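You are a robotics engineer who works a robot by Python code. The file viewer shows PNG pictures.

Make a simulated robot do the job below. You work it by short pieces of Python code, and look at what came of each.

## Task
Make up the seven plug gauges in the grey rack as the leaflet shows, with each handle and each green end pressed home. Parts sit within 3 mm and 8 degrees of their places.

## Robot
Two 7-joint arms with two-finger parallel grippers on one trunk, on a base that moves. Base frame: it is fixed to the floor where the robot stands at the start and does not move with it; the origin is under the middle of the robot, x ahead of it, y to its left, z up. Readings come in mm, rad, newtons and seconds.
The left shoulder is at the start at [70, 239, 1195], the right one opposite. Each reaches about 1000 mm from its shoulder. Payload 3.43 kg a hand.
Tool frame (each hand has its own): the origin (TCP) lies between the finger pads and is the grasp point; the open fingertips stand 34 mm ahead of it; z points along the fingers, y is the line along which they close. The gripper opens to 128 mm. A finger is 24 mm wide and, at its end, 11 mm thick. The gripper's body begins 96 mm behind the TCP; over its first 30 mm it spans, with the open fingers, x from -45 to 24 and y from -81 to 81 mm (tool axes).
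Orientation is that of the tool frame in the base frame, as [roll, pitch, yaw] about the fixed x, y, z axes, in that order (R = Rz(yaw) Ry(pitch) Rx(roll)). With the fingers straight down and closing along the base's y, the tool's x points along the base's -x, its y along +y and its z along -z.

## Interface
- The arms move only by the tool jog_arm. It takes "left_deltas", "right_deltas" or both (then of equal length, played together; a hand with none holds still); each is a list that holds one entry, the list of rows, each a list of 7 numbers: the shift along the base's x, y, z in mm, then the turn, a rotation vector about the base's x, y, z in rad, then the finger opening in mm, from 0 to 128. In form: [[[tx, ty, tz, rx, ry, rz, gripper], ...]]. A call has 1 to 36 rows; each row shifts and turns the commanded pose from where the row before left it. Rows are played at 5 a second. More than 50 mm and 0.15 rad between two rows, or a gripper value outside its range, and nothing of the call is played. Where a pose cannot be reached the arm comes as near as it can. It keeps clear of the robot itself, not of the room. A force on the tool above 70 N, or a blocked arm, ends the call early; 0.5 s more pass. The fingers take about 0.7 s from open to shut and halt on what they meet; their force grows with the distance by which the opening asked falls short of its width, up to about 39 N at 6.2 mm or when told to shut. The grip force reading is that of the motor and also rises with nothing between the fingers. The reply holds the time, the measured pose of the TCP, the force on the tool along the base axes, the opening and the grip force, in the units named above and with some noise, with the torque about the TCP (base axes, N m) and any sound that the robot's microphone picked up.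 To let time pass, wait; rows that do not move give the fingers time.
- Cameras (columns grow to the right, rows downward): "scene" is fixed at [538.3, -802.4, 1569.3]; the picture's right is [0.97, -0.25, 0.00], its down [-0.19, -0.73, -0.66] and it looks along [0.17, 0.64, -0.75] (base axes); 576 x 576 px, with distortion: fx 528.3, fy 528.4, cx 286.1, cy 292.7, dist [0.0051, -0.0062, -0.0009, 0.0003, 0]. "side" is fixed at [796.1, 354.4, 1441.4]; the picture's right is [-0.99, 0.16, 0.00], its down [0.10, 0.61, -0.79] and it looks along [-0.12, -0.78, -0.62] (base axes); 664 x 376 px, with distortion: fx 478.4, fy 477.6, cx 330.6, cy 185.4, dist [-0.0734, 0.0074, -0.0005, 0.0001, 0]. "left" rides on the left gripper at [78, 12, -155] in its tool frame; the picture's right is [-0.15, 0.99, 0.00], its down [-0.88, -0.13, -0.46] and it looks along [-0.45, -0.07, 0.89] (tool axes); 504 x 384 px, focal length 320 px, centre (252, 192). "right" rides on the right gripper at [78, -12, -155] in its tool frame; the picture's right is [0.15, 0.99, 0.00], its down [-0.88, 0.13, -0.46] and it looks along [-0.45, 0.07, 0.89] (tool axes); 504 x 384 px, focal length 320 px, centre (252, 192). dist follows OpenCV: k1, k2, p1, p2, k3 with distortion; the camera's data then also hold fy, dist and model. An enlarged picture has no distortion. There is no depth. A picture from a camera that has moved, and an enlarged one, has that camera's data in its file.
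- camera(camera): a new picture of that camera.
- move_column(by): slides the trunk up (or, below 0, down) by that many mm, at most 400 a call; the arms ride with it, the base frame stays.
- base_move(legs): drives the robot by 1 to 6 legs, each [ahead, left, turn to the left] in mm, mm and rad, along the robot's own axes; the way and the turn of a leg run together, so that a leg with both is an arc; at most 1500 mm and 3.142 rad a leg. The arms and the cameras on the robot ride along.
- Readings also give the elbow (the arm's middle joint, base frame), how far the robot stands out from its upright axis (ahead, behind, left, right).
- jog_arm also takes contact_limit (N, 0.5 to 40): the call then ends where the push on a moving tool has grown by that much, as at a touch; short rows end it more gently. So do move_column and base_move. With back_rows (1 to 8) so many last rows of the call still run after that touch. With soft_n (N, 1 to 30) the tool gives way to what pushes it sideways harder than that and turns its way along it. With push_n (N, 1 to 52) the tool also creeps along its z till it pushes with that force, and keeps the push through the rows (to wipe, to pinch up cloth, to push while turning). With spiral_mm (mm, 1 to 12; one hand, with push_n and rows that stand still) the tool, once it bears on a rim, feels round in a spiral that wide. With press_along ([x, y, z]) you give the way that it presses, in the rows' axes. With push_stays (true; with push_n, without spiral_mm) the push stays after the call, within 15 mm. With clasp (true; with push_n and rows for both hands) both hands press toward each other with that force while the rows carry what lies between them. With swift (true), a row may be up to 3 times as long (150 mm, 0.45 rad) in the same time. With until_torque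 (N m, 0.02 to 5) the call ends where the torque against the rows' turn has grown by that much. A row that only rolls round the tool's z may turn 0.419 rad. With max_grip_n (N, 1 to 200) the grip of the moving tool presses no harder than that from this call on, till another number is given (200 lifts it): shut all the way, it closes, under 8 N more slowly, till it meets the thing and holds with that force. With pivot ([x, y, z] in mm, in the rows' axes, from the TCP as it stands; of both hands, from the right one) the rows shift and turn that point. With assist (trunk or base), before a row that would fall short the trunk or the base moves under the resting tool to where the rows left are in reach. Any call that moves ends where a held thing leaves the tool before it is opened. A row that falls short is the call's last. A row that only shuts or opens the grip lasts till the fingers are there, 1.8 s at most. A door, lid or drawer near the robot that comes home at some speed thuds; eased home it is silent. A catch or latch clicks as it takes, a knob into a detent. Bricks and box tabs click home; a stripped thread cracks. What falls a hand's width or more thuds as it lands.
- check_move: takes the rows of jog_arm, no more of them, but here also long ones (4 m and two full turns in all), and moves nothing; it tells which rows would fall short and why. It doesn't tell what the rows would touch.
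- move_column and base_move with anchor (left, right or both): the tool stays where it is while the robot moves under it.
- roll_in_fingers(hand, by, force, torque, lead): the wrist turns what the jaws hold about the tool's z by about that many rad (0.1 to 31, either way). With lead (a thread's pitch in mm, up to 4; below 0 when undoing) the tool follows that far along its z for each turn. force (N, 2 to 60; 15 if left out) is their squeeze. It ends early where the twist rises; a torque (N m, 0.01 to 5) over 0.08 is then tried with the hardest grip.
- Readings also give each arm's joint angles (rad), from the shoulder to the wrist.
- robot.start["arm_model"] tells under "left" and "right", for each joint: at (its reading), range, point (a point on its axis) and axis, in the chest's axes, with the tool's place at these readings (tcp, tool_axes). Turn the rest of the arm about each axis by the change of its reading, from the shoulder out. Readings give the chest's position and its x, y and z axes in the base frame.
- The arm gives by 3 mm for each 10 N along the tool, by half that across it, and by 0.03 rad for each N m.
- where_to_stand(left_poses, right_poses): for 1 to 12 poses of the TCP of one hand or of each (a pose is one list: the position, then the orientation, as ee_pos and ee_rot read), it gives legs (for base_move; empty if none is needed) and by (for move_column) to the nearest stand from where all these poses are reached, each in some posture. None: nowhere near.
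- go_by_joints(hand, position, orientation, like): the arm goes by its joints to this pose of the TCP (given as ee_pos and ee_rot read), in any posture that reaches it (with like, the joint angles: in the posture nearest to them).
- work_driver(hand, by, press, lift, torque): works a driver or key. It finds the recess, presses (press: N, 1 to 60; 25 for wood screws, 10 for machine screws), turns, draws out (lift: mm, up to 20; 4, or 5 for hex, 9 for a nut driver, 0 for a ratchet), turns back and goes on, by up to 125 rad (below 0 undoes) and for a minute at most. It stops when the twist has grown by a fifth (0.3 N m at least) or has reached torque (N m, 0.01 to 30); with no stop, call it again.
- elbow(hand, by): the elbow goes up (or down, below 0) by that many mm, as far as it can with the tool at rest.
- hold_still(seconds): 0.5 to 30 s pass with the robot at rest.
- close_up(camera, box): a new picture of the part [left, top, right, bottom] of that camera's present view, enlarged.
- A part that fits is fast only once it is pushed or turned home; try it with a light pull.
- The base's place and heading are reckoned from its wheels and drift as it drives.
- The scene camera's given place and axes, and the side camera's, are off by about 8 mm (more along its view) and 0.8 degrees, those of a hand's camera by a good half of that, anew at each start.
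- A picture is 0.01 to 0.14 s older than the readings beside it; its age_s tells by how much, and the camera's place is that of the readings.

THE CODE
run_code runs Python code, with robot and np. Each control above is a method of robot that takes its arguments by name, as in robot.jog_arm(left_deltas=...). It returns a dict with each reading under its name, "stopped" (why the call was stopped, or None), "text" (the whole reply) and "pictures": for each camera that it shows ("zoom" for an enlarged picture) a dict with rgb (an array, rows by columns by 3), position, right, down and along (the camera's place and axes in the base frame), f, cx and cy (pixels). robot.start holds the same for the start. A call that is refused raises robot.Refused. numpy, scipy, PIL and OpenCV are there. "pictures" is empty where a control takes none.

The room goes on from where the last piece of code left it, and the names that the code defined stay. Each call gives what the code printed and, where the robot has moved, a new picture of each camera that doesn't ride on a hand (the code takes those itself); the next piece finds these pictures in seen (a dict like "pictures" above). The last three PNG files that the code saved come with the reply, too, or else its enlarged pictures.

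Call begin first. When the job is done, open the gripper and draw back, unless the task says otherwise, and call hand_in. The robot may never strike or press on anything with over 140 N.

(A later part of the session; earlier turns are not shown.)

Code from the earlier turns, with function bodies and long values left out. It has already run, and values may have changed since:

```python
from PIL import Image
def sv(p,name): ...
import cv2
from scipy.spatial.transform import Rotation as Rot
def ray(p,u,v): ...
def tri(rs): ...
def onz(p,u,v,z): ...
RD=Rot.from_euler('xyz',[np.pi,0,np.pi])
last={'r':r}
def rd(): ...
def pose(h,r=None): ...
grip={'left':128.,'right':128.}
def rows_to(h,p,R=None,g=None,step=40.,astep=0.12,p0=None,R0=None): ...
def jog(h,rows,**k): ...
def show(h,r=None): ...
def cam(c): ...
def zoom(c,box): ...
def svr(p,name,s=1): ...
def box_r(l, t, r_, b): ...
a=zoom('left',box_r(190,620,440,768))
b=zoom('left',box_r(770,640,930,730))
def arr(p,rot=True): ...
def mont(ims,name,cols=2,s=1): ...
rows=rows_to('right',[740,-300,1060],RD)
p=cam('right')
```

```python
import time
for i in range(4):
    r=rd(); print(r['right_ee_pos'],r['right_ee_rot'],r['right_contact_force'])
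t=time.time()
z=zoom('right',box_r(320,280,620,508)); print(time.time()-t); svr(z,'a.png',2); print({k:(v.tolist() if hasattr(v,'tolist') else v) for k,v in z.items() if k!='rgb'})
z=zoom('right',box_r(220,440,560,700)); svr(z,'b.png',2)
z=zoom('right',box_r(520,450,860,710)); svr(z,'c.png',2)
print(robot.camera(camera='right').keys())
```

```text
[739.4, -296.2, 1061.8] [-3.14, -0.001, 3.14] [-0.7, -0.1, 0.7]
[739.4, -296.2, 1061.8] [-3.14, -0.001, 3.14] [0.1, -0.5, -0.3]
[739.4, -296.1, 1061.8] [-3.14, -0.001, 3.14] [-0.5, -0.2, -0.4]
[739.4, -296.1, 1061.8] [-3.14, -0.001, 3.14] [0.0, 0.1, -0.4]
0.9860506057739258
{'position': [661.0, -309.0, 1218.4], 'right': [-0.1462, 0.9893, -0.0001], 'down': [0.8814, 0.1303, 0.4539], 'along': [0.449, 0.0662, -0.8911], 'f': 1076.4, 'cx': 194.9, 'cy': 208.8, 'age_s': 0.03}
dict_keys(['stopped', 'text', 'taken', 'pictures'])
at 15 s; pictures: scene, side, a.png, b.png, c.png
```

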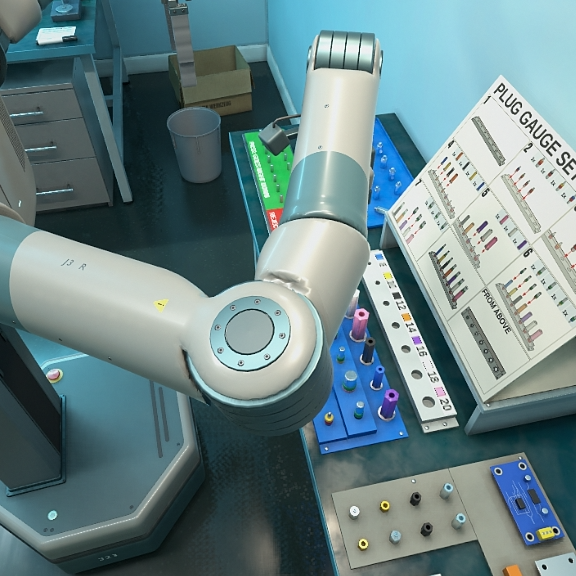

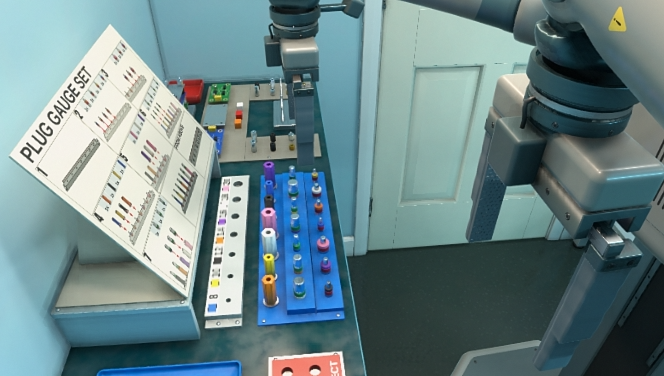

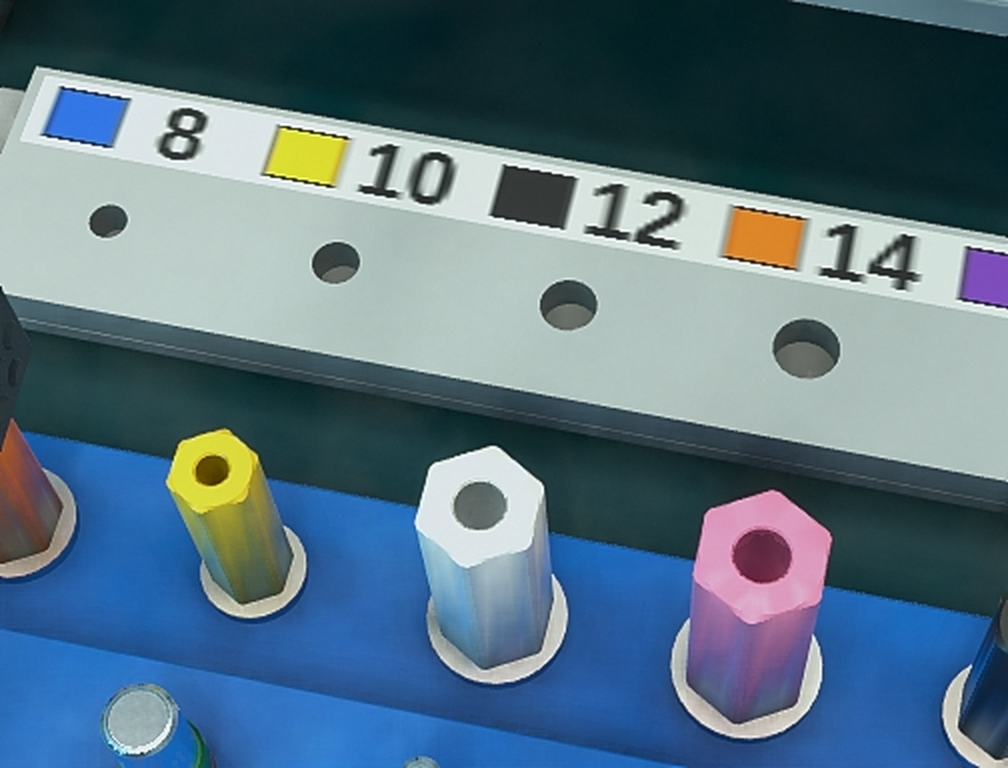

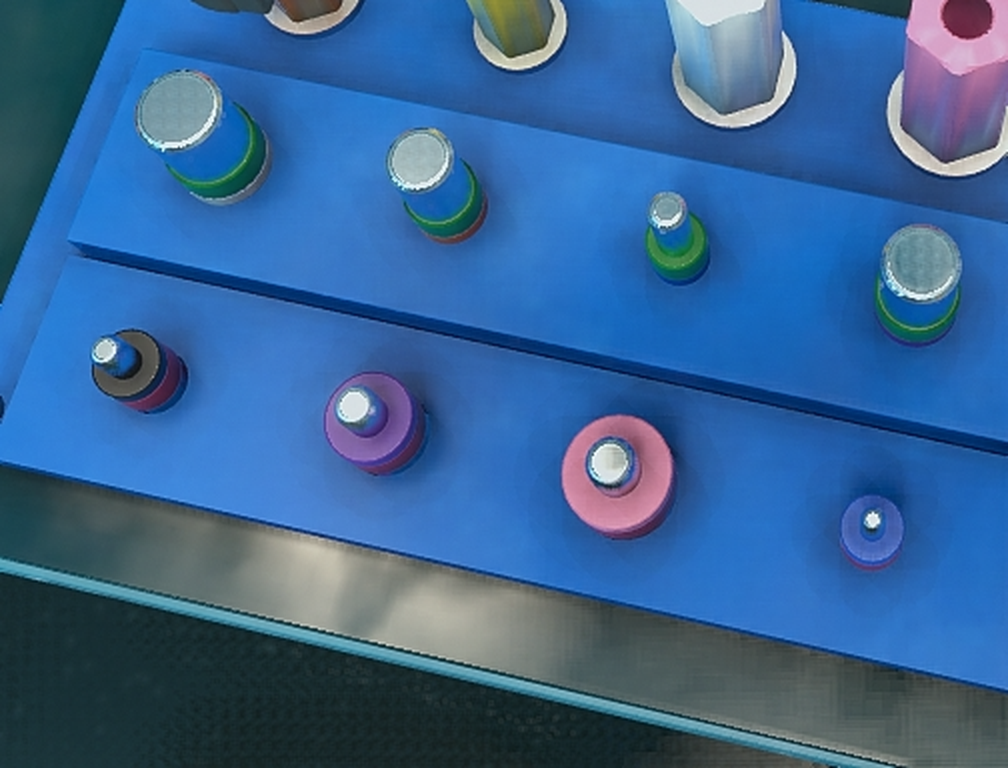

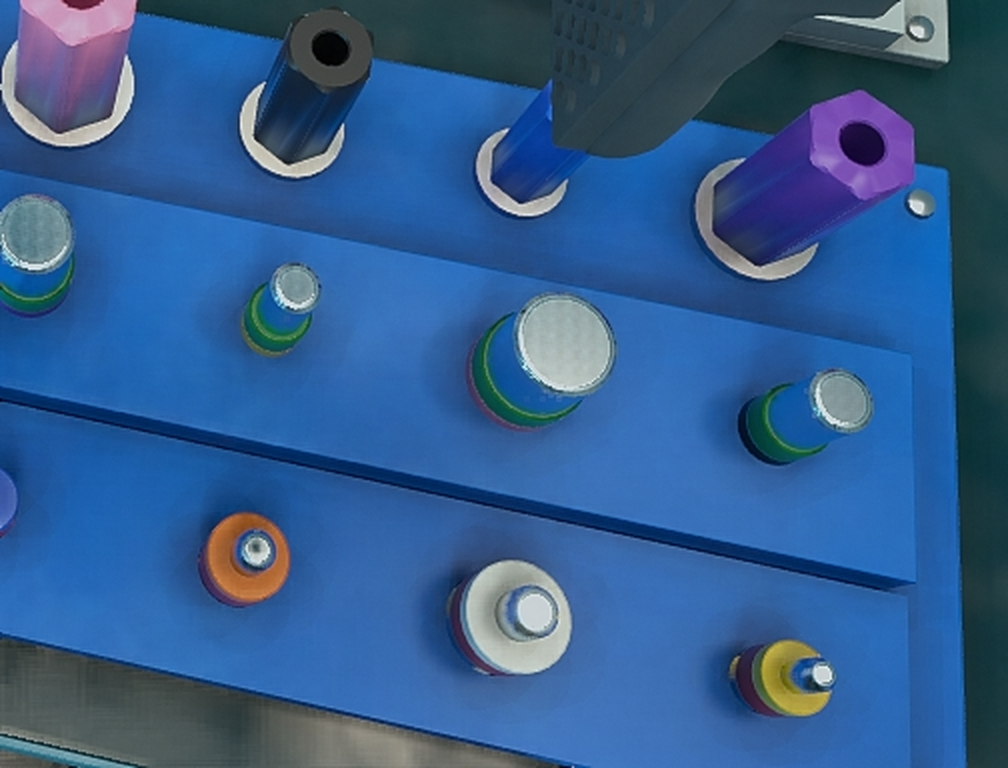

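```python
from scipy import ndimage, optimize
CAL={'right':np.zeros(7),'left':np.zeros(7),'side':np.zeros(7),'scene':np.zeros(7)}
def camframe(p,c=None):
    c=CAL[p.get('name','right')] if c is None else c
    M=np.array([p['right'],p['down'],p['along']],float).T
    U,_,Vt=np.linalg.svd(M);M=U@Vt
    return np.array(p['position'],float)+M@c[3:6], M@Rot.from_rotvec(c[:3]).as_matrix(), p['f']*(1+c[6])
def proj(p,X,c=None):
    o,M,f=camframe(p,c);q=(np.asarray(X,float)-o)@M
    return np.stack([p['cx']+f*q[...,0]/q[...,2],p['cy']+f*q[...,1]/q[...,2]],-1)
def ray2(p,uv,c=None):
    o,M,f=camframe(p,c);uv=np.asarray(uv,float)
    d=np.stack([(uv[...,0]-p['cx'])/f,(uv[...,1]-p['cy'])/f,np.ones(uv.shape[:-1])],-1)@M.T
    return o,d/np.linalg.norm(d,axis=-1,keepdims=True)
def back(p,uv,z,c=None):
    o,d=ray2(p,uv,c);return o+d*((z-o[2])/d[...,2])[...,None]
def cam(c):
    p=robot.camera(camera=c)['pictures'][c];p['name']=c;return p
def zoom(c,box):
    p=robot.close_up(camera=c,box=[int(round(x)) for x in box])['pictures']['zoom'];p['name']=c;return p
def zoom_at(p,X,w=84):
    c=p['name'];H,W=p['rgb'].shape[:2];h=int(round(w*H/W))
    u,v=proj(p,X);l=int(np.clip(round(u-w/2),0,W-w));t=int(np.clip(round(v-h/2),0,H-h))
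    return zoom(c,[l,t,l+w,t+h])
def samp(im,uv):
    return np.stack([ndimage.map_coordinates(im[...,k],[uv[...,1]-.5,uv[...,0]-.5],order=1,mode='nearest') for k in range(3)],-1)
def fitcirc(p,X,r,search=4.,rs=1.0,arc=None,fixr=False,mode='any'):
    # horizontal circle at height X[2]; returns centre, radius, rms, inlier share
    im=ndimage.gaussian_filter(np.asarray(p['rgb'],float),(0.8,0.8,0))
    X=np.array(X,float)
    th=np.linspace(0,2*np.pi,90,endpoint=False) if arc is None else np.radians(np.linspace(arc[0],arc[1],70))
    e=np.stack([np.cos(th),np.sin(th),0*th],-1)
    if search>0:
        st=0.1;n=int((search+r+rs+1.5)/st);g=np.arange(-n,n+1)*st
        G=X+np.stack(list(np.meshgrid(g,g,indexing='ij'))+[np.zeros((len(g),len(g)))],-1)
        T=ndimage.gaussian_filter(samp(im,proj(p,G)),(1.5,1.5,0))
        gx=np.gradient(T,axis=0);gy=np.gradient(T,axis=1)
        m=int(search/st);best=(-1,)
        for rr in ([r] if fixr else np.arange(r-rs,r+rs+.01,0.15)):
            Sx=np.zeros((2*m+1,2*m+1))
            for c_,s_ in e[::2,:2]:
                i=n+int(round(rr*c_/st));j=n+int(round(rr*s_/st))
                D=gx[i-m:i+m+1,j-m:j+m+1]*c_+gy[i-m:i+m+1,j-m:j+m+1]*s_
                Sx+=np.sqrt(np.linalg.norm(D,axis=-1)) if mode=='any' else np.sqrt(np.maximum(0,D.sum(-1)*(1 if mode=='dark' else -1)))
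            k=np.unravel_index(Sx.argmax(),Sx.shape)
            if Sx[k]>best[0]:best=(Sx[k],k,rr)
        X=X+[(best[1][0]-m)*st,(best[1][1]-m)*st,0];r0=r;r=best[2]
    for w in (0.6,0.4):
        s=np.linspace(-w,w,41)
        P=X+e[:,None,:]*(r+s)[None,:,None]
        I=samp(im,proj(p,P));D=np.gradient(I,axis=1)
        D=np.linalg.norm(D,axis=-1) if mode=='any' else np.maximum(0,D.sum(-1)*(1 if mode=='dark' else -1))
        D=ndimage.gaussian_filter1d(D,2,axis=1);k=D.argmax(1)
        E=P[np.arange(len(th)),k,:2];ok=(k>0)&(k<40)
        if ok.sum()<10: return X,r,9,0
        f=lambda q:np.linalg.norm(E[ok]-q[:2],axis=1)-(r if fixr else q[2])
        q=optimize.least_squares(f,[X[0],X[1],r],loss='cauchy',f_scale=0.08).x
        X=np.array([q[0],q[1],X[2]]);r=r if fixr else q[2];res=f(q)
    return X,float(r),float(np.median(np.abs(res))),float((np.abs(res)<0.2).sum()/len(th))
def drawc(im,p,X,r,col=(255,0,0),n=36):
    th=np.linspace(0,2*np.pi,n,endpoint=False);uv=proj(p,np.array(X)+r*np.stack([np.cos(th),np.sin(th),0*th],-1))
    for u,v in list(uv)+[proj(p,X)]:
        if 0<=u<im.shape[1] and 0<=v<im.shape[0]: im[int(v),int(u)]=col
    return im
P0=cam('right')
def ur(x,y):return [504-x/2,384-y/2]
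H0={d:back(P0,ur(*uv),830.) for d,uv in {8:(352,345),10:(420,358),12:(489,370),14:(560,383),16:(633,396),18:(706,410)}.items()}
H0[20]=2*H0[18]-H0[16]
T0={d:back(P0,ur(*uv),878.) for d,uv in {10:(382,420),18:(462,430),20:(546,445),12:(630,466),16:(811,497)}.items()}
print(H0,T0)
ims=[]
for d in (8,12,16):
    z=zoom_at(P0,H0[d]);o=fitcirc(z,H0[d],d/2+.3,mode='dark');print(d,o);ims.append(drawc(arr(z,0).copy(),z,o[0],o[1]))
for d in (10,18,20):
    z=zoom_at(P0,T0[d]);o=fitcirc(z,T0[d],3.8,rs=1.5,mode='dark');print(d,o);ims.append(drawc(arr(z,0).copy(),z,o[0],o[1]))
mont(ims,'a.png',3)
```

```text
{8: array([ 871.51, -170.09,  830.  ]), 10: array([ 868.24, -219.45,  830.  ]), 12: array([ 865.91, -268.34,  830.  ]), 14: array([ 863.06, -317.73,  830.  ]), 16: array([ 860.46, -367.44,  830.  ]), 18: array([ 857.18, -416.15,  830.  ]), 20: array([ 853.89, -464.86,  830.  ])} {10: array([ 799.03, -217.17,  878.  ]), 18: array([ 799.63, -264.14,  878.  ]), 20: array([ 797.52, -313.01,  878.  ]), 12: array([ 791.9 , -360.99,  878.  ]), 16: array([ 788.47, -459.98,  878.  ])}
8 (array([ 871.11, -170.36,  830.  ]), 3.982557892638095, 0.022038107973219923, 1.0)
12 (array([ 865.5 , -268.56,  830.  ]), 5.880306229140254, 0.03685334809668683, 1.0)
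16 (array([ 859.87, -367.09,  830.  ]), 7.785206928121846, 0.029092900572898373, 0.9555555555555556)
10 (array([ 799.29, -217.82,  878.  ]), 2.915169129432032, 0.02385115156514317, 1.0)
18 (array([ 799.57, -264.61,  878.  ]), 4.478726691855713, 0.021272996532267552, 1.0)
20 (array([ 797.48, -313.58,  878.  ]), 4.8877183894916625, 0.023759919604318558, 1.0)
at 15 s; pictures: a.png
```

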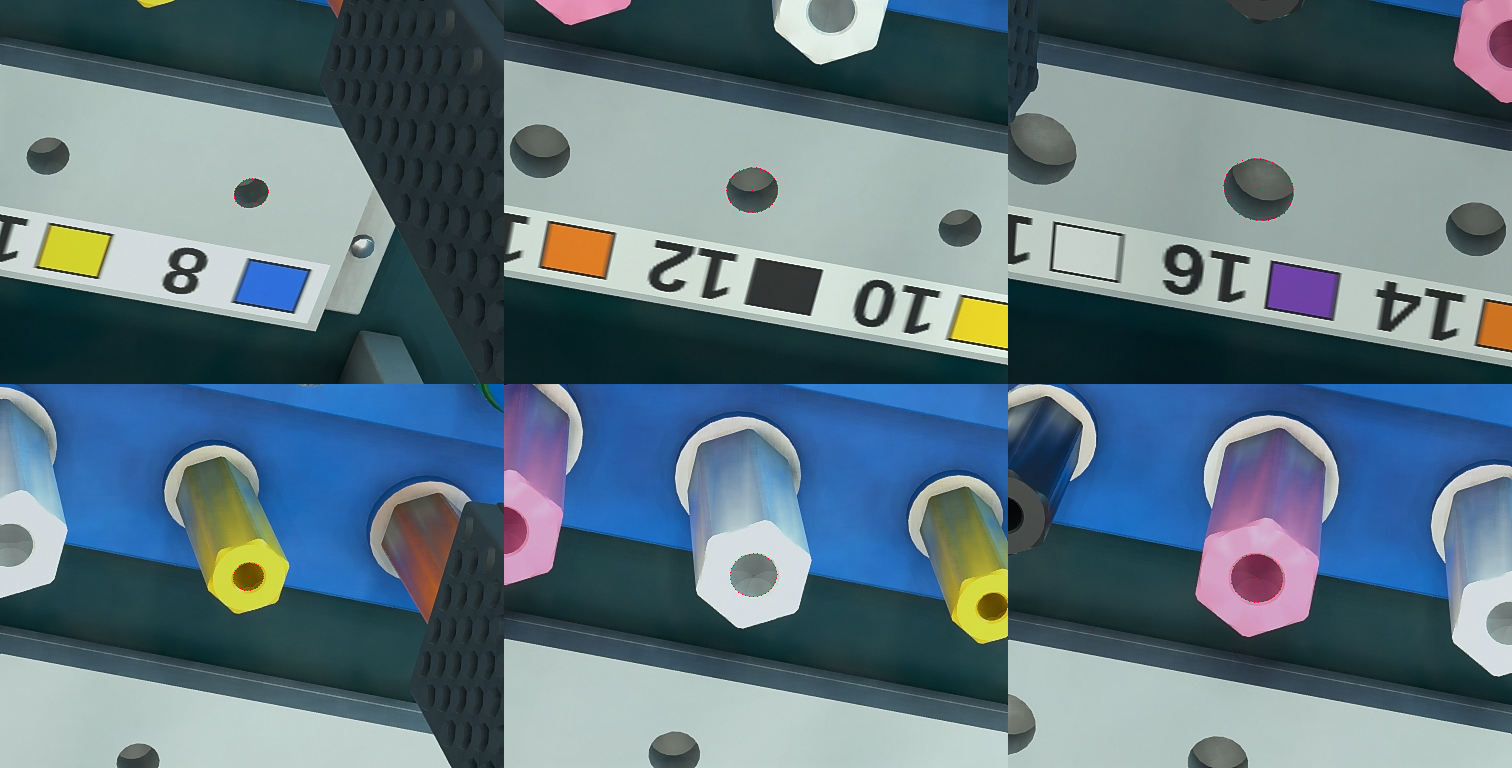

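```python
def goto(h,p,R=None,g=None,tol=0.3,n=3,step=40.,**k):
    if R is None: R=pose(h)[1]
    for i in range(n):
        rows=rows_to(h,p,R,g,step=step)
        rows.append([0,0,0,0,0,0,rows[-1][6]])
        r=jog(h,rows,**k)
        if r['stopped']: break
        a,Ra=pose(h)
        if np.linalg.norm(a-np.array(p))<tol and (R*Ra.inv()).magnitude()<0.003: break
    return r
def ori(yaw=0,pitch=0,roll=0):
    return Rot.from_euler('z',yaw,degrees=True)*Rot.from_euler('y',-pitch,degrees=True)*Rot.from_euler('x',roll,degrees=True)*RD
FE={('h',d):[np.array([*back(P0,proj(P0,H0[d]),824.)]),d/2+.1] for d in H0}
for d in T0: FE[('t',d)]=[T0[d].copy(),1+d*0.195]
FE[('t',14)]=[T0[10]+[3,49,0],3.7];FE[('t',8)]=[T0[16]+[3,49,0],2.6]
OBS=[]
def visible(p,X,m=10):
    u,v=proj(p,X)
    if not(20<u<484 and 15<v<250):return False
    # right camera, open fingers
    for poly in ([(118,135),(150,130),(155,170),(95,255),(0,255),(0,230)],[(340,165),(355,160),(480,295),(390,295),(340,200)]):
        if cv2.pointPolygonTest(np.array(poly,np.float32),(float(u),float(v)),True)>-m:return False
    return True
def survey(tag,search=5):
    p=cam('right');n=0
    for k,(X,r) in FE.items():
        if not visible(p,X):continue
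        z=zoom_at(p,X);o=fitcirc(z,X,r,search=search,rs=.5,mode='dark')
        if o[3]>0.85 and o[2]<0.07:
            OBS.append(dict(tag=tag,k=k,p={a:b for a,b in z.items() if a!='rgb'},uv=proj(z,o[0]),r=o[1],z=X[2],pose=pose('right')));n+=1
            print(k,o[0][:2],round(o[1],2),end='; ')
    print('\n',tag,n)
    return p
survey(0)
for i,(tp,o) in enumerate([([800,-300,1000],ori(0)),([800,-220,980],ori(-3))]):
    goto('right',tp,o);show('right');p=survey(i+1)
svr(p,'a.png',2)
```

```text
('h', 8) [ 874.35 -168.22] 4.04; ('h', 10) [ 871.52 -218.04] 5.01; ('h', 12) [ 868.66 -267.93] 5.97; ('h', 14) [ 865.79 -317.92] 6.94; ('h', 16) [ 862.95 -367.98] 7.9; ('t', 10) [ 799.29 -217.82] 2.91; ('t', 18) [ 799.57 -264.6 ] 4.48; ('t', 20) [ 797.48 -313.58] 4.89; ('t', 16) [ 787.48 -460.08] 4.11; 
 0 9
right pos [ 801.4 -299.  1001.9] rot [3.134, 0.008, -3.133] F [-0.8  0.  -0.6] M [0.04 0.01 0.  ] open 127.9 gf 0.1
('h', 10) [ 873.11 -219.48] 4.99; ('h', 12) [ 870.13 -269.03] 5.93; ('h', 14) [ 867.13 -318.65] 6.89; ('h', 16) [ 864.14 -368.34] 7.85; ('h', 20) [ 858.12 -467.88] 9.77; ('t', 10) [ 802.98 -220.39] 2.87; ('t', 12) [ 794.74 -361.71] 3.42; ('t', 16) [ 789.94 -458.79] 4.06; ('t', 14) [ 806.96 -171.58] 3.62; ('t', 8) [ 791.05 -408.02] 2.61; 
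 1 10
right pos [ 799.2 -219.4  979.7] rot [3.138, 0.003, 3.093] F [-0.4 -0.7  0.4] M [-0.04  0.03  0.  ] open 127.9 gf 0.0
('h', 8) [ 875.18 -164.97] 4.03; ('h', 10) [ 872.2  -214.41] 4.99; ('h', 12) [ 869.21 -263.92] 5.93; ('h', 18) [ 860.22 -412.75] 8.8; ('t', 18) [ 801.15 -258.65] 4.57; ('t', 20) [ 798.93 -307.5 ] 4.82; ('t', 14) [ 805.93 -163.58] 3.61; 
 2 7
at 20 s; pictures: scene, side, a.png
```

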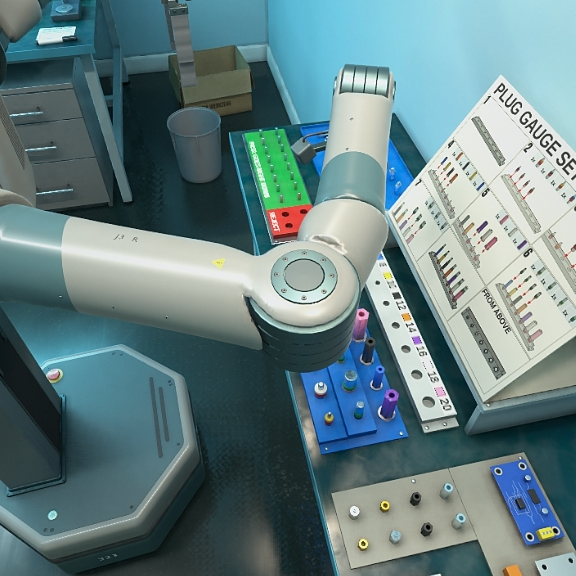

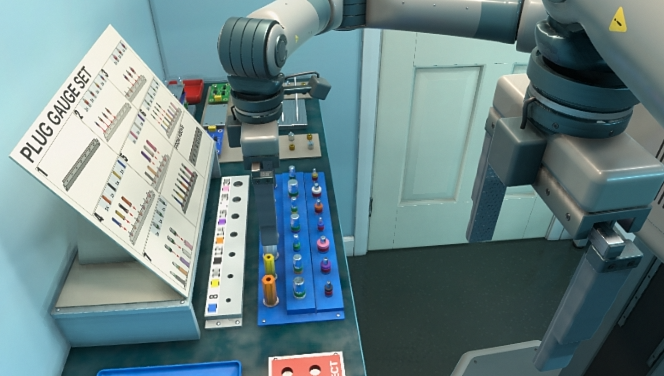

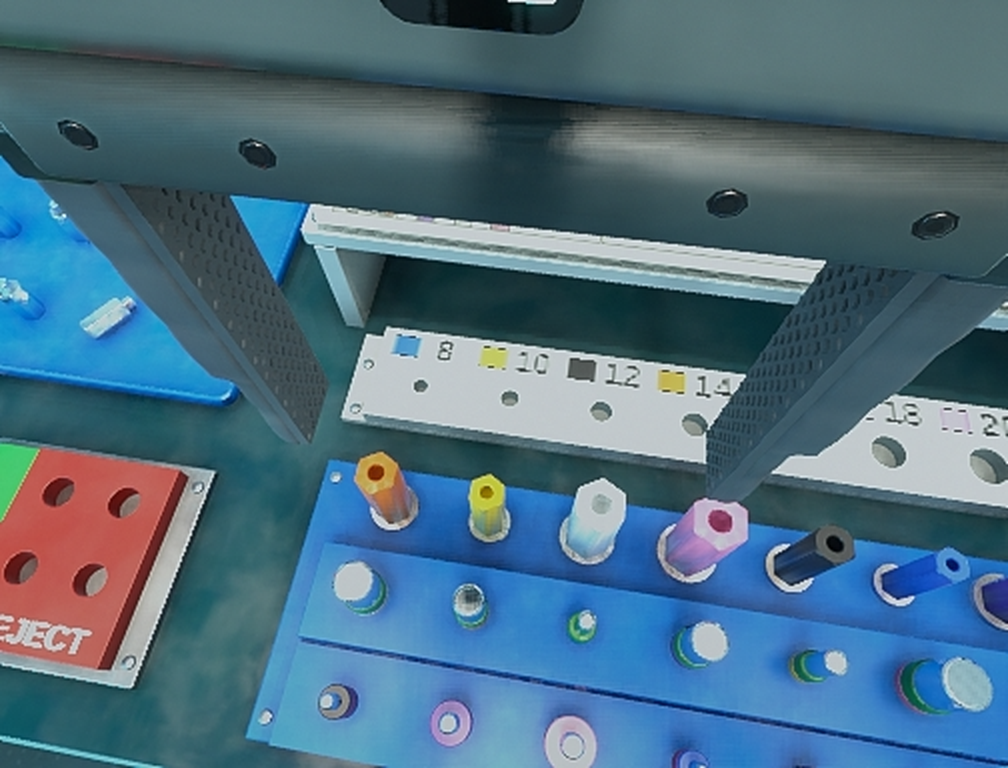

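```python
def pr(h='right'):
    a,R=pose(h);return np.round(a,2).tolist(),np.round((R*RD.inv()).as_rotvec()*1000,1).tolist(),last['r'][h+'_joint angles'],last['r']['chest position']
Z=lambda g:[0,0,0,0,0,0,g]
rd();print(pr())
for d in ([0,0,0],[0,0,0],[1,0,0],[1,0,0],[1,0,0],[-1,0,0],[-1,0,0],[-1,0,0],[0,1,0],[0,1,0],[0,-1,0],[0,-1,0],[0,0,5],[0,0,-5]):
    jog('right',[d+[0,0,0,128],Z(128),Z(128)]);print(d,pr(),last['r']['time'])
rd();print(pr())
```

```text
([799.2, -219.4, 979.8], [5.5, -3.1, -48.6], [1.531, 0.592, -1.449, 1.742, -1.59, 1.667, -1.948], [188.5, -59.2, 1195.2])
[0, 0, 0] ([799.2, -219.4, 979.8], [5.5, -3.1, -48.6], [1.531, 0.592, -1.449, 1.742, -1.59, 1.667, -1.948], [188.5, -59.2, 1195.2]) 21.3
[0, 0, 0] ([799.2, -219.4, 979.8], [5.5, -3.1, -48.6], [1.531, 0.592, -1.449, 1.742, -1.59, 1.667, -1.948], [188.5, -59.2, 1195.2]) 22.0
[1, 0, 0] ([802.6, -219.1, 979.1], [5.5, -3.1, -48.6], [1.531, 0.59, -1.45, 1.737, -1.592, 1.667, -1.951], [188.6, -59.2, 1195.2]) 22.7
[1, 0, 0] ([803.1, -219.1, 979.5], [5.5, -3.1, -48.6], [1.531, 0.59, -1.449, 1.735, -1.592, 1.667, -1.953], [188.5, -59.2, 1195.2]) 23.7
[1, 0, 0] ([803.2, -219.2, 979.9], [5.5, -3.1, -48.6], [1.531, 0.588, -1.449, 1.731, -1.592, 1.667, -1.955], [188.5, -59.2, 1195.2]) 24.3
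[-1, 0, 0] ([803.2, -219.2, 980.0], [5.5, -3.1, -48.6], [1.531, 0.588, -1.449, 1.731, -1.592, 1.667, -1.955], [188.5, -59.2, 1195.2]) 25.0
[-1, 0, 0] ([801.1, -220.5, 980.4], [5.5, -3.1, -48.6], [1.531, 0.592, -1.449, 1.738, -1.592, 1.667, -1.951], [188.5, -59.2, 1195.2]) 25.8
[-1, 0, 0] ([800.1, -219.6, 979.8], [5.5, -3.1, -48.6], [1.531, 0.593, -1.449, 1.742, -1.59, 1.667, -1.948], [188.5, -59.2, 1195.2]) 26.4
[0, 1, 0] ([800.2, -219.1, 979.8], [5.5, -3.1, -48.6], [1.531, 0.592, -1.449, 1.742, -1.59, 1.667, -1.948], [188.5, -59.2, 1195.2]) 27.2
[0, 1, 0] ([800.2, -218.6, 979.8], [5.5, -3.1, -48.6], [1.529, 0.59, -1.449, 1.74, -1.592, 1.667, -1.948], [188.5, -59.2, 1195.2]) 27.9
[0, -1, 0] ([800.3, -218.5, 980.1], [5.5, -3.1, -48.6], [1.529, 0.59, -1.449, 1.74, -1.592, 1.667, -1.948], [188.5, -59.2, 1195.2]) 28.6
[0, -1, 0] ([800.1, -220.3, 980.8], [5.5, -3.1, -48.6], [1.529, 0.593, -1.449, 1.744, -1.592, 1.667, -1.95], [188.5, -59.3, 1195.2]) 29.3
[0, 0, 5] ([800.9, -218.8, 984.3], [5.5, -3.1, -48.6], [1.536, 0.592, -1.445, 1.742, -1.585, 1.674, -1.948], [188.5, -59.1, 1195.2]) 30.0
[0, 0, -5] ([801.1, -219.8, 979.0], [5.5, -3.1, -48.6], [1.529, 0.593, -1.449, 1.744, -1.592, 1.669, -1.948], [188.5, -59.2, 1195.2]) 30.8
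([801.2, -220.0, 978.9], [5.5, -3.1, -48.6], [1.529, 0.593, -1.449, 1.742, -1.592, 1.669, -1.948], [188.5, -59.2, 1195.2])
at 31 s; pictures: scene, side
```

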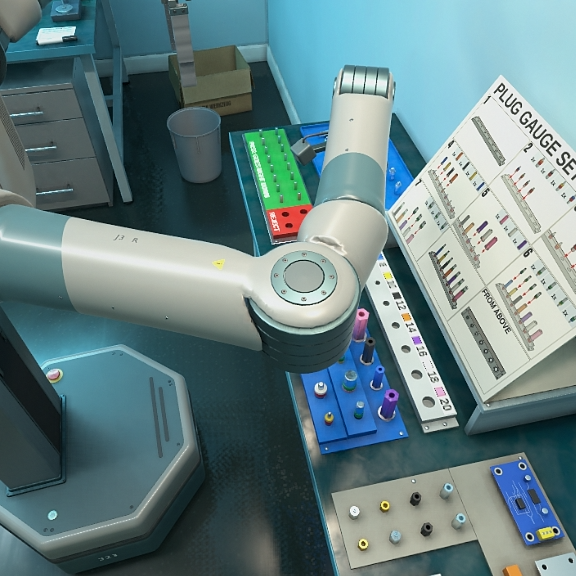

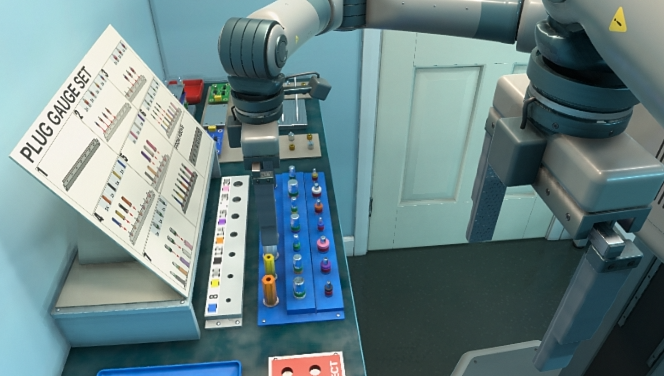

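```python
p=cam('right')
X=np.array([872.2,-214.4,824.])
for d in ([0,0,0],[1,0,0],[1,0,0],[1,0,0],[-1,0,0],[-1,0,0],[-1,0,0],[0,1,0],[0,1,0],[0,-1,0],[0,-1,0],[0,0,5],[0,0,-5]):
    jog('right',[d+[0,0,0,128],Z(128),Z(128)])
    z=zoom_at(p,X,120);o=fitcirc(z,X,5,search=3,rs=.1,mode='dark')
    print(d,last['r']['right_ee_pos'],last['r']['right_ee_rot'],z['position'],(z['along']*1000),(z['right']*1000),'hole',o[0][:2],np.round(proj(z,o[0])-[z['cx'],z['cy']],1))
```

```text
[0, 0, 0] [801.2, -220.1, 978.9] [3.136, 0.003, 3.093] [ 721.4 -227.5 1135.2] [ 453.8   49.2 -889.7] [-97.5 995.2   5.3] hole [ 871.95 -214.08] [-11.6 -29.4]
[1, 0, 0] [799.6, -219.4, 980.3] [3.136, 0.003, 3.093] [ 723.  -228.  1135.6] [ 455.6   48.7 -888.9] [-97.  995.3   4.9] hole [ 873.49 -214.84] [-11.7 -33. ]
[1, 0, 0] [802.3, -219.1, 980.2] [3.136, 0.003, 3.093] [ 723.8 -227.9 1135.7] [ 454.3   49.5 -889.4] [-98.2 995.2   5.2] hole [ 872.72 -214.67] [-12.  -36.9]
[1, 0, 0] [803.2, -218.3, 980.9] [3.136, 0.003, 3.093] [ 725.2 -227.6 1135.7] [ 453.    48.1 -890.2] [-97.8 995.2   4. ] hole [ 872.47 -215.06] [-12.4 -40.7]
[-1, 0, 0] [803.4, -219.5, 980.3] [3.136, 0.003, 3.093] [ 723.3 -227.  1133.5] [ 455.6   48.2 -889. ] [-96.1 995.3   4.7] hole [ 871.43 -214.16] [-11.4 -37.7]
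[-1, 0, 0] [801.3, -219.6, 979.9] [3.136, 0.003, 3.093] [ 722.3 -228.3 1136.3] [ 453.9   49.2 -889.7] [-98.8 995.1   4.6] hole [ 872.16 -214.74] [-10.7 -33.8]
[-1, 0, 0] [799.5, -220.6, 979.7] [3.136, 0.003, 3.093] [ 721.6 -228.8 1135. ] [ 456.7   48.1 -888.3] [-99.8 995.    2.7] hole [ 873.04 -215.34] [ -9.9 -30.2]
[0, 1, 0] [800.0, -218.4, 979.7] [3.136, 0.003, 3.093] [ 721.7 -227.6 1135.4] [ 454.7   48.8 -889.3] [-97.4 995.2   4.7] hole [ 872.08 -214.7 ] [-12.8 -31.8]
[0, 1, 0] [801.4, -217.1, 979.6] [3.136, 0.003, 3.093] [ 722.7 -227.7 1136.2] [ 454.4   48.8 -889.5] [-98.4 995.1   4.2] hole [ 873.11 -215.39] [-15.1 -32.8]
[0, -1, 0] [801.4, -217.1, 979.6] [3.136, 0.003, 3.093] [ 722.6 -227.7 1136.2] [ 454.4   48.9 -889.5] [-98.6 995.1   4.2] hole [ 873.05 -215.4 ] [-15.2 -32.7]
[0, -1, 0] [801.9, -220.3, 979.7] [3.136, 0.003, 3.093] [ 722.1 -227.9 1135.8] [ 455.8   48.3 -888.8] [-98.4 995.2   3.6] hole [ 873.26 -214.32] [ -9.7 -31.1]
[0, 0, 5] [799.1, -219.9, 985.6] [3.136, 0.003, 3.093] [ 720.7 -227.8 1141. ] [ 455.9   49.1 -888.7] [-98.3 995.1   4.5] hole [ 872.99 -214.4 ] [-11.7 -36.3]
[0, 0, -5] [799.9, -219.0, 981.5] [3.136, 0.003, 3.093] [ 720.7 -227.6 1135.6] [ 455.5   49.8 -888.9] [-98.  995.2   5.6] hole [ 872.27 -214.54] [-13.9 -29.3]
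at 40 s; pictures: scene, side, 129_zoom.png, 131_zoom.png, 133_zoom.png
```

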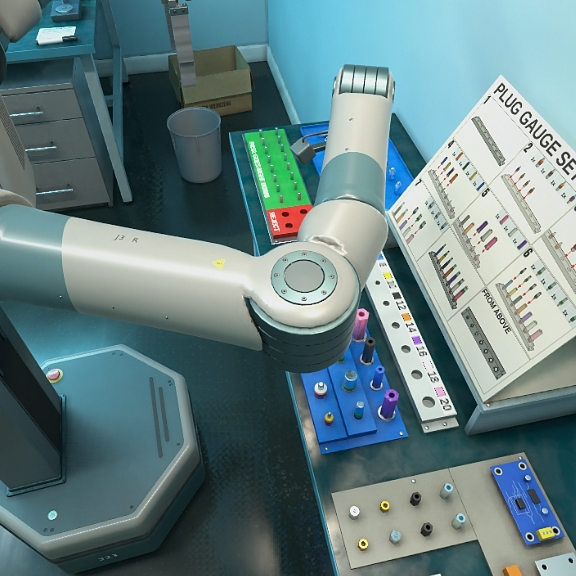

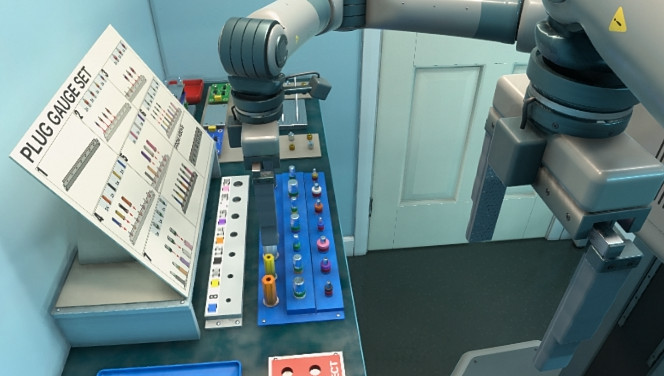

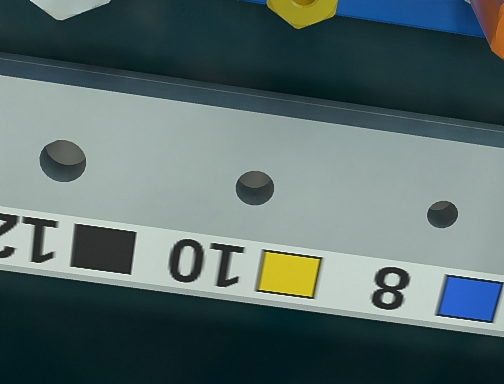

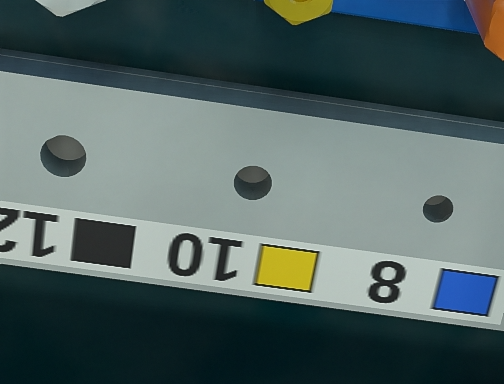

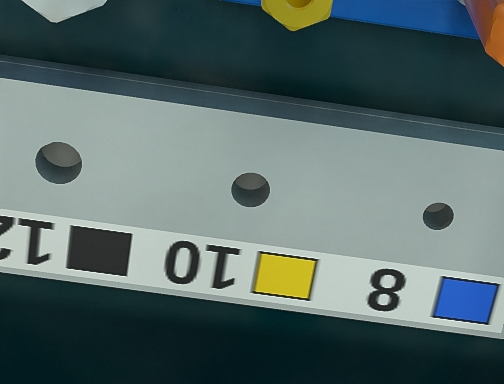

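```python
CMD={'right':[np.array([800.2,-219.6,980.0]),Rot.from_rotvec([0.0045,-0.003,-0.049])*RD],'left':[np.array([600,120,1151.]),RD]}
def jog(h,rows,**k):
    rows=[[float(x) for x in r_] for r_ in rows]
    r=robot.jog_arm(**{h+'_deltas':[rows]},**k); last['r']=r; grip[h]=rows[-1][6]
    for q in rows:
        CMD[h][0]=CMD[h][0]+q[:3];CMD[h][1]=Rot.from_rotvec(q[3:6])*CMD[h][1]
    if r['stopped']: print('STOPPED',r['stopped'])
    return r
def goto(h,p,R=None,g=None,step=35.,still=2,**k):
    rows=rows_to(h,p,R,g,step=step,p0=CMD[h][0],R0=CMD[h][1])
    rows+=[Z(rows[-1][6])]*still
    return jog(h,rows,**k)
ERR=[]
def logerr(h='right'):
    a,R=pose(h);e=np.r_[a-CMD[h][0],(R*CMD[h][1].inv()).as_rotvec()*1000];ERR.append(e);return e
for k in FE:
    if k[0]=='t':
        FE[k][0]=np.mean([back(o['p'],o['uv'],875.) for o in OBS if o['k']==k],0);FE[k][1]=np.mean([o['r'] for o in OBS if o['k']==k])
    else:
        FE[k][0]=np.mean([back(o['p'],o['uv'],823.) for o in OBS if o['k']==k],0);FE[k][1]=k[1]/2
PL=[([800,-400,980],ori(-3)),([780,-330,990],ori(30)),([780,-300,990],ori(-30)),([790,-310,990],ori(-3,20)),([770,-320,990],ori(-3,-15)),([780,-310,1000],ori(-3,0,18)),([780,-310,1000],ori(-3,0,-18))]
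for i,(tp,o) in enumerate(PL):
    rows=rows_to('right',tp,o,p0=CMD['right'][0],R0=CMD['right'][1])
    t=robot.check_move(right_deltas=[rows])['text']
    if 'every row' not in t: print(t);continue
    goto('right',tp,o);print(logerr(),last['r']['right_joint angles']);p=survey(i+3,search=6)
svr(p,'a.png',1)
```

```text
[ 0.2  -0.5  -2.1  -0.59  0.03  3.77] [1.531, 0.915, -1.447, 1.724, -1.583, 1.663, -2.288]
('h', 14) [ 866.51 -322.79] 6.86; ('h', 16) [ 863.51 -372.25] 7.81; ('h', 20) [ 857.53 -471.34] 9.73; 
 3 3
[ 0.3   0.5  -0.2  -4.11 -0.06 -3.  ] [1.539, 0.824, -1.433, 1.829, -1.567, 1.688, -2.662]
('h', 10) [ 875.16 -220.71] 4.98; ('h', 12) [ 872.22 -270.2 ] 5.94; ('h', 14) [ 869.28 -319.8 ] 6.91; ('h', 16) [ 866.32 -369.48] 7.86; ('h', 20) [ 860.41 -469.15] 9.8; ('t', 10) [ 805.06 -223.99] 2.87; ('t', 18) [ 804.51 -268.13] 4.45; ('t', 20) [ 802.16 -316.25] 4.87; ('t', 12) [ 796.84 -365.61] 3.44; ('t', 8) [ 793.01 -412.84] 2.69; 
 4 10
[-0.5   1.9  -0.5  -3.97  2.3  -2.99] [1.506, 0.768, -1.414, 1.833, -1.59, 1.695, -1.555]
('h', 8) [ 874.24 -168.54] 4.04; ('h', 12) [ 868.24 -267.76] 5.93; ('h', 14) [ 865.23 -317.42] 6.89; ('h', 16) [ 862.22 -367.1 ] 7.84; ('h', 18) [ 859.21 -416.84] 8.8; ('h', 20) [ 856.19 -466.58] 9.76; ('t', 10) [ 801.16 -216.6 ] 2.89; ('t', 18) [ 800.84 -263.77] 4.47; ('t', 20) [ 798.51 -312.76] 4.87; ('t', 12) [ 793.   -359.29] 3.39; ('t', 14) [ 805.38 -167.88] 3.66; 
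 5 11
[ 1.1  -1.1  -0.7  -5.14  2.34 -2.14] [1.496, 0.869, -1.442, 2.073, -1.913, 1.546, -1.901]
('h', 8) [ 876.88 -170.16] 4.02; ('h', 10) [ 873.85 -219.59] 4.98; ('h', 12) [ 870.83 -269.07] 5.92; ('h', 14) [ 867.79 -318.62] 6.88; ('h', 16) [ 864.76 -368.22] 7.83; ('h', 18) [ 861.71 -417.9 ] 8.79; ('h', 20) [ 858.67 -467.62] 9.75; ('t', 10) [ 800.55 -220.67] 2.85; ('t', 18) [ 801.92 -265.93] 4.43; ('t', 20) [ 800.02 -314.3 ] 4.85; ('t', 16) [ 788.95 -458.8 ] 4.05; ('t', 14) [ 805.63 -171.66] 3.62; ('t', 8) [ 787.99 -407.68] 2.51; 
 6 13
[ 0.8  -1.8   0.3  -1.26  5.28 -1.82] [1.548, 0.738, -1.484, 1.632, -1.365, 1.796, -2.162]
('h', 12) [ 868.91 -268.45] 5.92; ('h', 14) [ 866.   -317.95] 6.88; ('h', 16) [ 863.08 -367.52] 7.83; ('h', 18) [ 860.16 -417.15] 8.79; ('t', 18) [ 802.1  -265.55] 4.45; ('t', 20) [ 799.64 -314.  ] 4.86; ('t', 12) [ 795.03 -361.95] 3.47; 
 7 7
[ 1.6   0.   -0.5  -8.4   3.45 -0.22] [1.464, 0.915, -1.347, 1.815, -1.422, 1.471, -2.194]
('h', 8) [ 875.34 -168.59] 4.02; ('h', 10) [ 872.51 -218.02] 4.98; ('h', 12) [ 869.68 -267.5 ] 5.93; ('h', 14) [ 866.84 -317.09] 6.89; ('h', 20) [ 858.31 -466.3 ] 9.78; ('t', 10) [ 802.   -220.87] 2.87; ('t', 18) [ 801.98 -265.35] 4.46; ('t', 20) [ 799.86 -313.57] 4.87; ('t', 14) [ 806.15 -171.13] 3.62; ('t', 8) [ 790.31 -409.69] 2.64; 
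 8 10
[ 0.7  -1.4   0.3  -3.43  0.18 -1.23] [1.693, 0.646, -1.684, 1.806, -1.602, 1.805, -1.946]
('h', 12) [ 871.24 -268.26] 5.97; ('h', 14) [ 868.21 -318.16] 6.93; ('h', 16) [ 865.19 -368.12] 7.89; ('h', 18) [ 862.16 -418.15] 8.85; ('h', 20) [ 859.13 -468.26] 9.81; ('t', 20) [ 801.04 -313.25] 4.9; ('t', 16) [ 790.77 -459.08] 4.1; ('t', 14) [ 807.97 -167.68] 3.67; ('t', 8) [ 791.41 -406.5 ] 2.54; 
 9 9
at 53 s; pictures: scene, side, a.png
```

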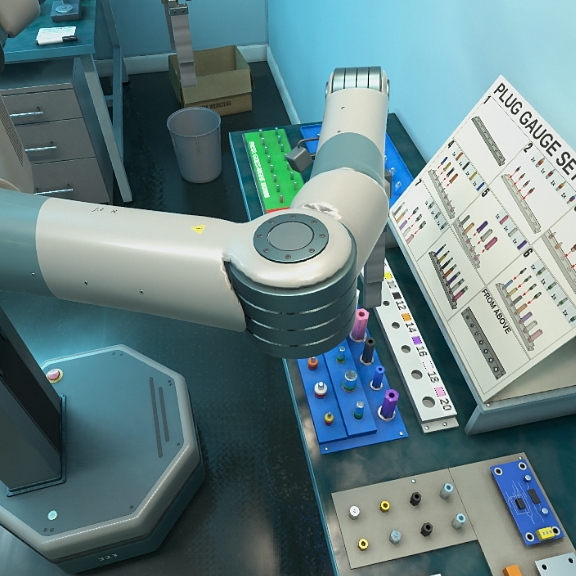

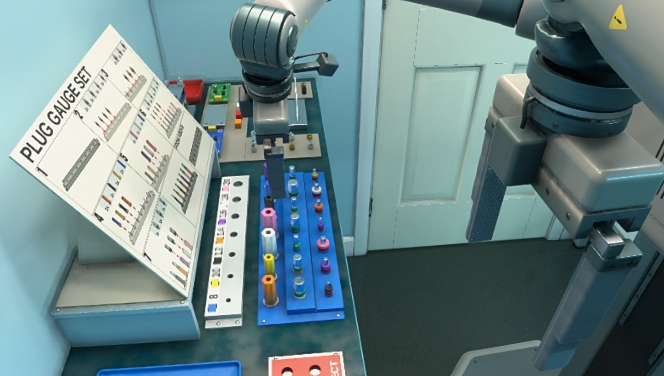

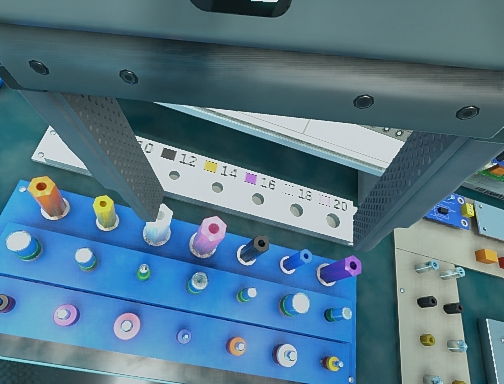

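```python
goto('right',[780,-310,1000],ori(-3.4));print(logerr())
def posed(p,e):
    q=dict(p);R=Rot.from_rotvec(e[3:6]).as_matrix()
    q['position']=np.array(p['position'])+e[:3]
    for k in('right','down','along'):q[k]=R@np.array(p[k])
    return q
def BA(sp=0.6,sr=0.0015,verbose=True):
    keys=sorted({o['k'] for o in OBS});tags=sorted({o['tag'] for o in OBS})
    ref={}
    for o in OBS: ref.setdefault(o['tag'],o['p'])
    def unpack(x): return np.r_[x[:6],0],x[6:6+3*len(keys)].reshape(-1,3),x[6+3*len(keys):].reshape(-1,6)
    def f(x):
        c,F,E=unpack(x);res=[]
        PP={t:posed(ref[t],E[i]) for i,t in enumerate(tags)}
        for o in OBS:
            q=dict(PP[o['tag']]);q.update(f=o['p']['f'],cx=o['p']['cx'],cy=o['p']['cy'])
            res+=list((proj(q,F[keys.index(o['k'])],c)-o['uv'])/0.4)
        res+=list((E[:,:3]/sp).ravel())+list((E[:,3:]/sr).ravel())+list(c[:3]/0.01)+list(c[3:6]/5)
        return np.array(res)
    x0=np.r_[np.zeros(6),np.array([FE[k][0] for k in keys]).ravel(),np.zeros(6*len(tags))]
    s=optimize.least_squares(f,x0,loss='soft_l1',f_scale=2,x_scale='jac')
    c,F,E=unpack(s.x);sd=np.sqrt(np.diag(np.linalg.inv(s.jac.T@s.jac)))
    if verbose:
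        print('rms px',np.sqrt(np.mean(s.fun[:2*len(OBS)]**2))*.4,'cal',c[:3]*1000,c[3:6],'sd',sd[:3]*1000,sd[3:6])
        for i,k in enumerate(keys):print(k,F[i],sd[6+3*i:9+3*i])
        print(np.c_[E[:,:3],E[:,3:]*1000])
    return c,dict(zip(keys,F))
c,F=BA()
print([np.linalg.norm(F[('h',d)]-F[('h',d+2)]) for d in range(8,20,2)])
```

```text
[ 1.7  -1.4   0.7  -4.52  1.27 -1.25]
rms px 0.11432410607283752 cal [-5.14  5.82  1.38] [ 1.22  0.35 -8.73] sd [1.85 1.9  2.42] [0.8  0.93 1.36]
('h', 8) [ 881.91 -158.7   816.21] [1.15 1.16 1.76]
('h', 10) [ 878.76 -210.8   816.13] [1.09 1.03 1.68]
('h', 12) [ 875.58 -262.9   816.1 ] [1.05 0.95 1.63]
('h', 14) [ 872.43 -314.99  816.02] [1.04 0.92 1.63]
('h', 16) [ 869.28 -367.07  815.93] [1.04 0.95 1.65]
('h', 18) [ 866.18 -419.17  815.76] [1.06 1.04 1.72]
('h', 20) [ 862.99 -471.21  815.76] [1.1  1.17 1.79]
('t', 8) [ 796.84 -414.87  854.61] [0.96 0.97 1.51]
('t', 10) [ 809.56 -206.72  856.69] [0.98 0.98 1.49]
('t', 12) [ 800.03 -362.9   858.27] [0.94 0.9  1.47]
('t', 14) [ 812.71 -154.63  860.8 ] [1.02 1.11 1.55]
('t', 16) [ 793.78 -467.09  862.38] [1.   1.11 1.55]
('t', 18) [ 806.42 -258.8   864.58] [0.94 0.9  1.41]
('t', 20) [ 803.26 -310.92  866.6 ] [0.93 0.87 1.39]
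[[ 0.19 -0.32 -0.44  0.76 -0.04 -1.52]
 [ 0.69  0.57 -0.11  0.23  0.26  0.54]
 [ 1.03 -0.07 -0.03 -0.66  0.4   0.53]
 [ 0.47  0.09  0.09 -0.09 -0.99  0.61]
 [-0.3   0.32 -0.05  0.2   0.25  0.52]
 [-0.14  0.72 -0.23  0.17 -0.5  -0.18]
 [-0.47  0.5   0.48 -0.3   0.81 -0.18]
 [-0.26 -0.52  0.95 -0.53  0.    0.47]
 [-0.2  -0.75 -0.18  0.28  0.14 -0.54]
 [-0.84 -0.55 -0.3  -0.09 -0.3  -0.22]]
[np.float64(52.19459821893106), np.float64(52.19752664293406), np.float64(52.18466375118263), np.float64(52.17392795370613), np.float64(52.19531149230111), np.float64(52.13722876152696)]
at 54 s; pictures: scene, side
```

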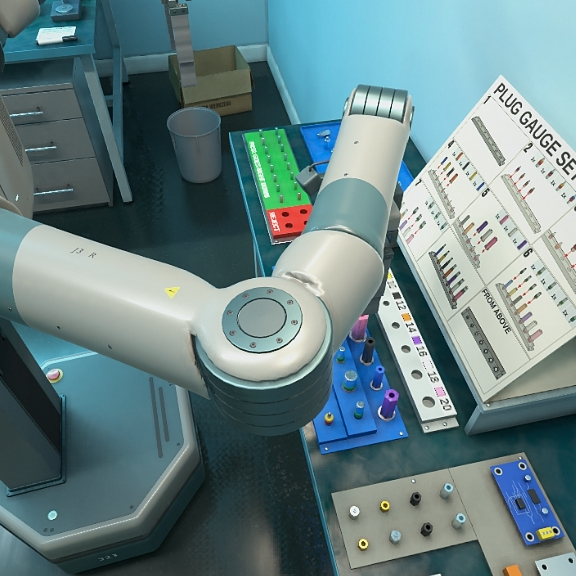

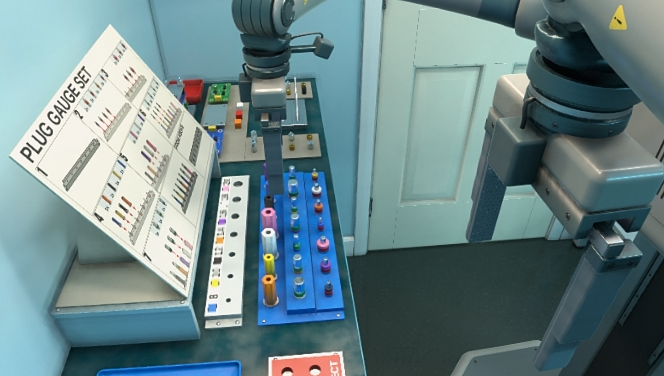

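```python
CAL['right']=c.copy()
for k in F: FE[k][0]=F[k].copy()
def toolcam(p):
    q=dict(p);s=-1 if p['name']=='right' else 1
    o=np.array([78,12.*s,-155]);a=-o/np.linalg.norm(o);r_=np.array([-12.*s,78,0]);r_/=np.linalg.norm(r_)
    q.update(position=o,along=a,right=r_,down=np.cross(a,r_));return q
def mark(im,uv,col=(255,0,0),s=2):
    u,v=int(uv[0]),int(uv[1])
    if s<=u<im.shape[1]-s and s<=v<im.shape[0]-s: im[v,u-s:u+s+1]=col;im[v-s:v+s+1,u]=col
ims=[];FZ=[]
for g in (128,30):
    jog('right',[Z(g)]*6);gg=last['r']['right_opening'];print(gg)
    p=toolcam(cam('right'))
    for s in (-1,1):
        z=toolcam(zoom_at(p,[0,s*gg/2,26]));im=arr(z,0).copy();FZ.append((z,s,gg))
        for x in(-12,12):
            for zz in (34,24,14,4):mark(im,proj(z,[x,s*gg/2,zz]))
        mark(im,proj(z,[12,s*(gg/2+11),34]),(0,255,0))
        ims.append(im)
mont(ims,'a.png',2,1.5)
```

```text
127.9
30.3
at 57 s; pictures: scene, side, a.png
```

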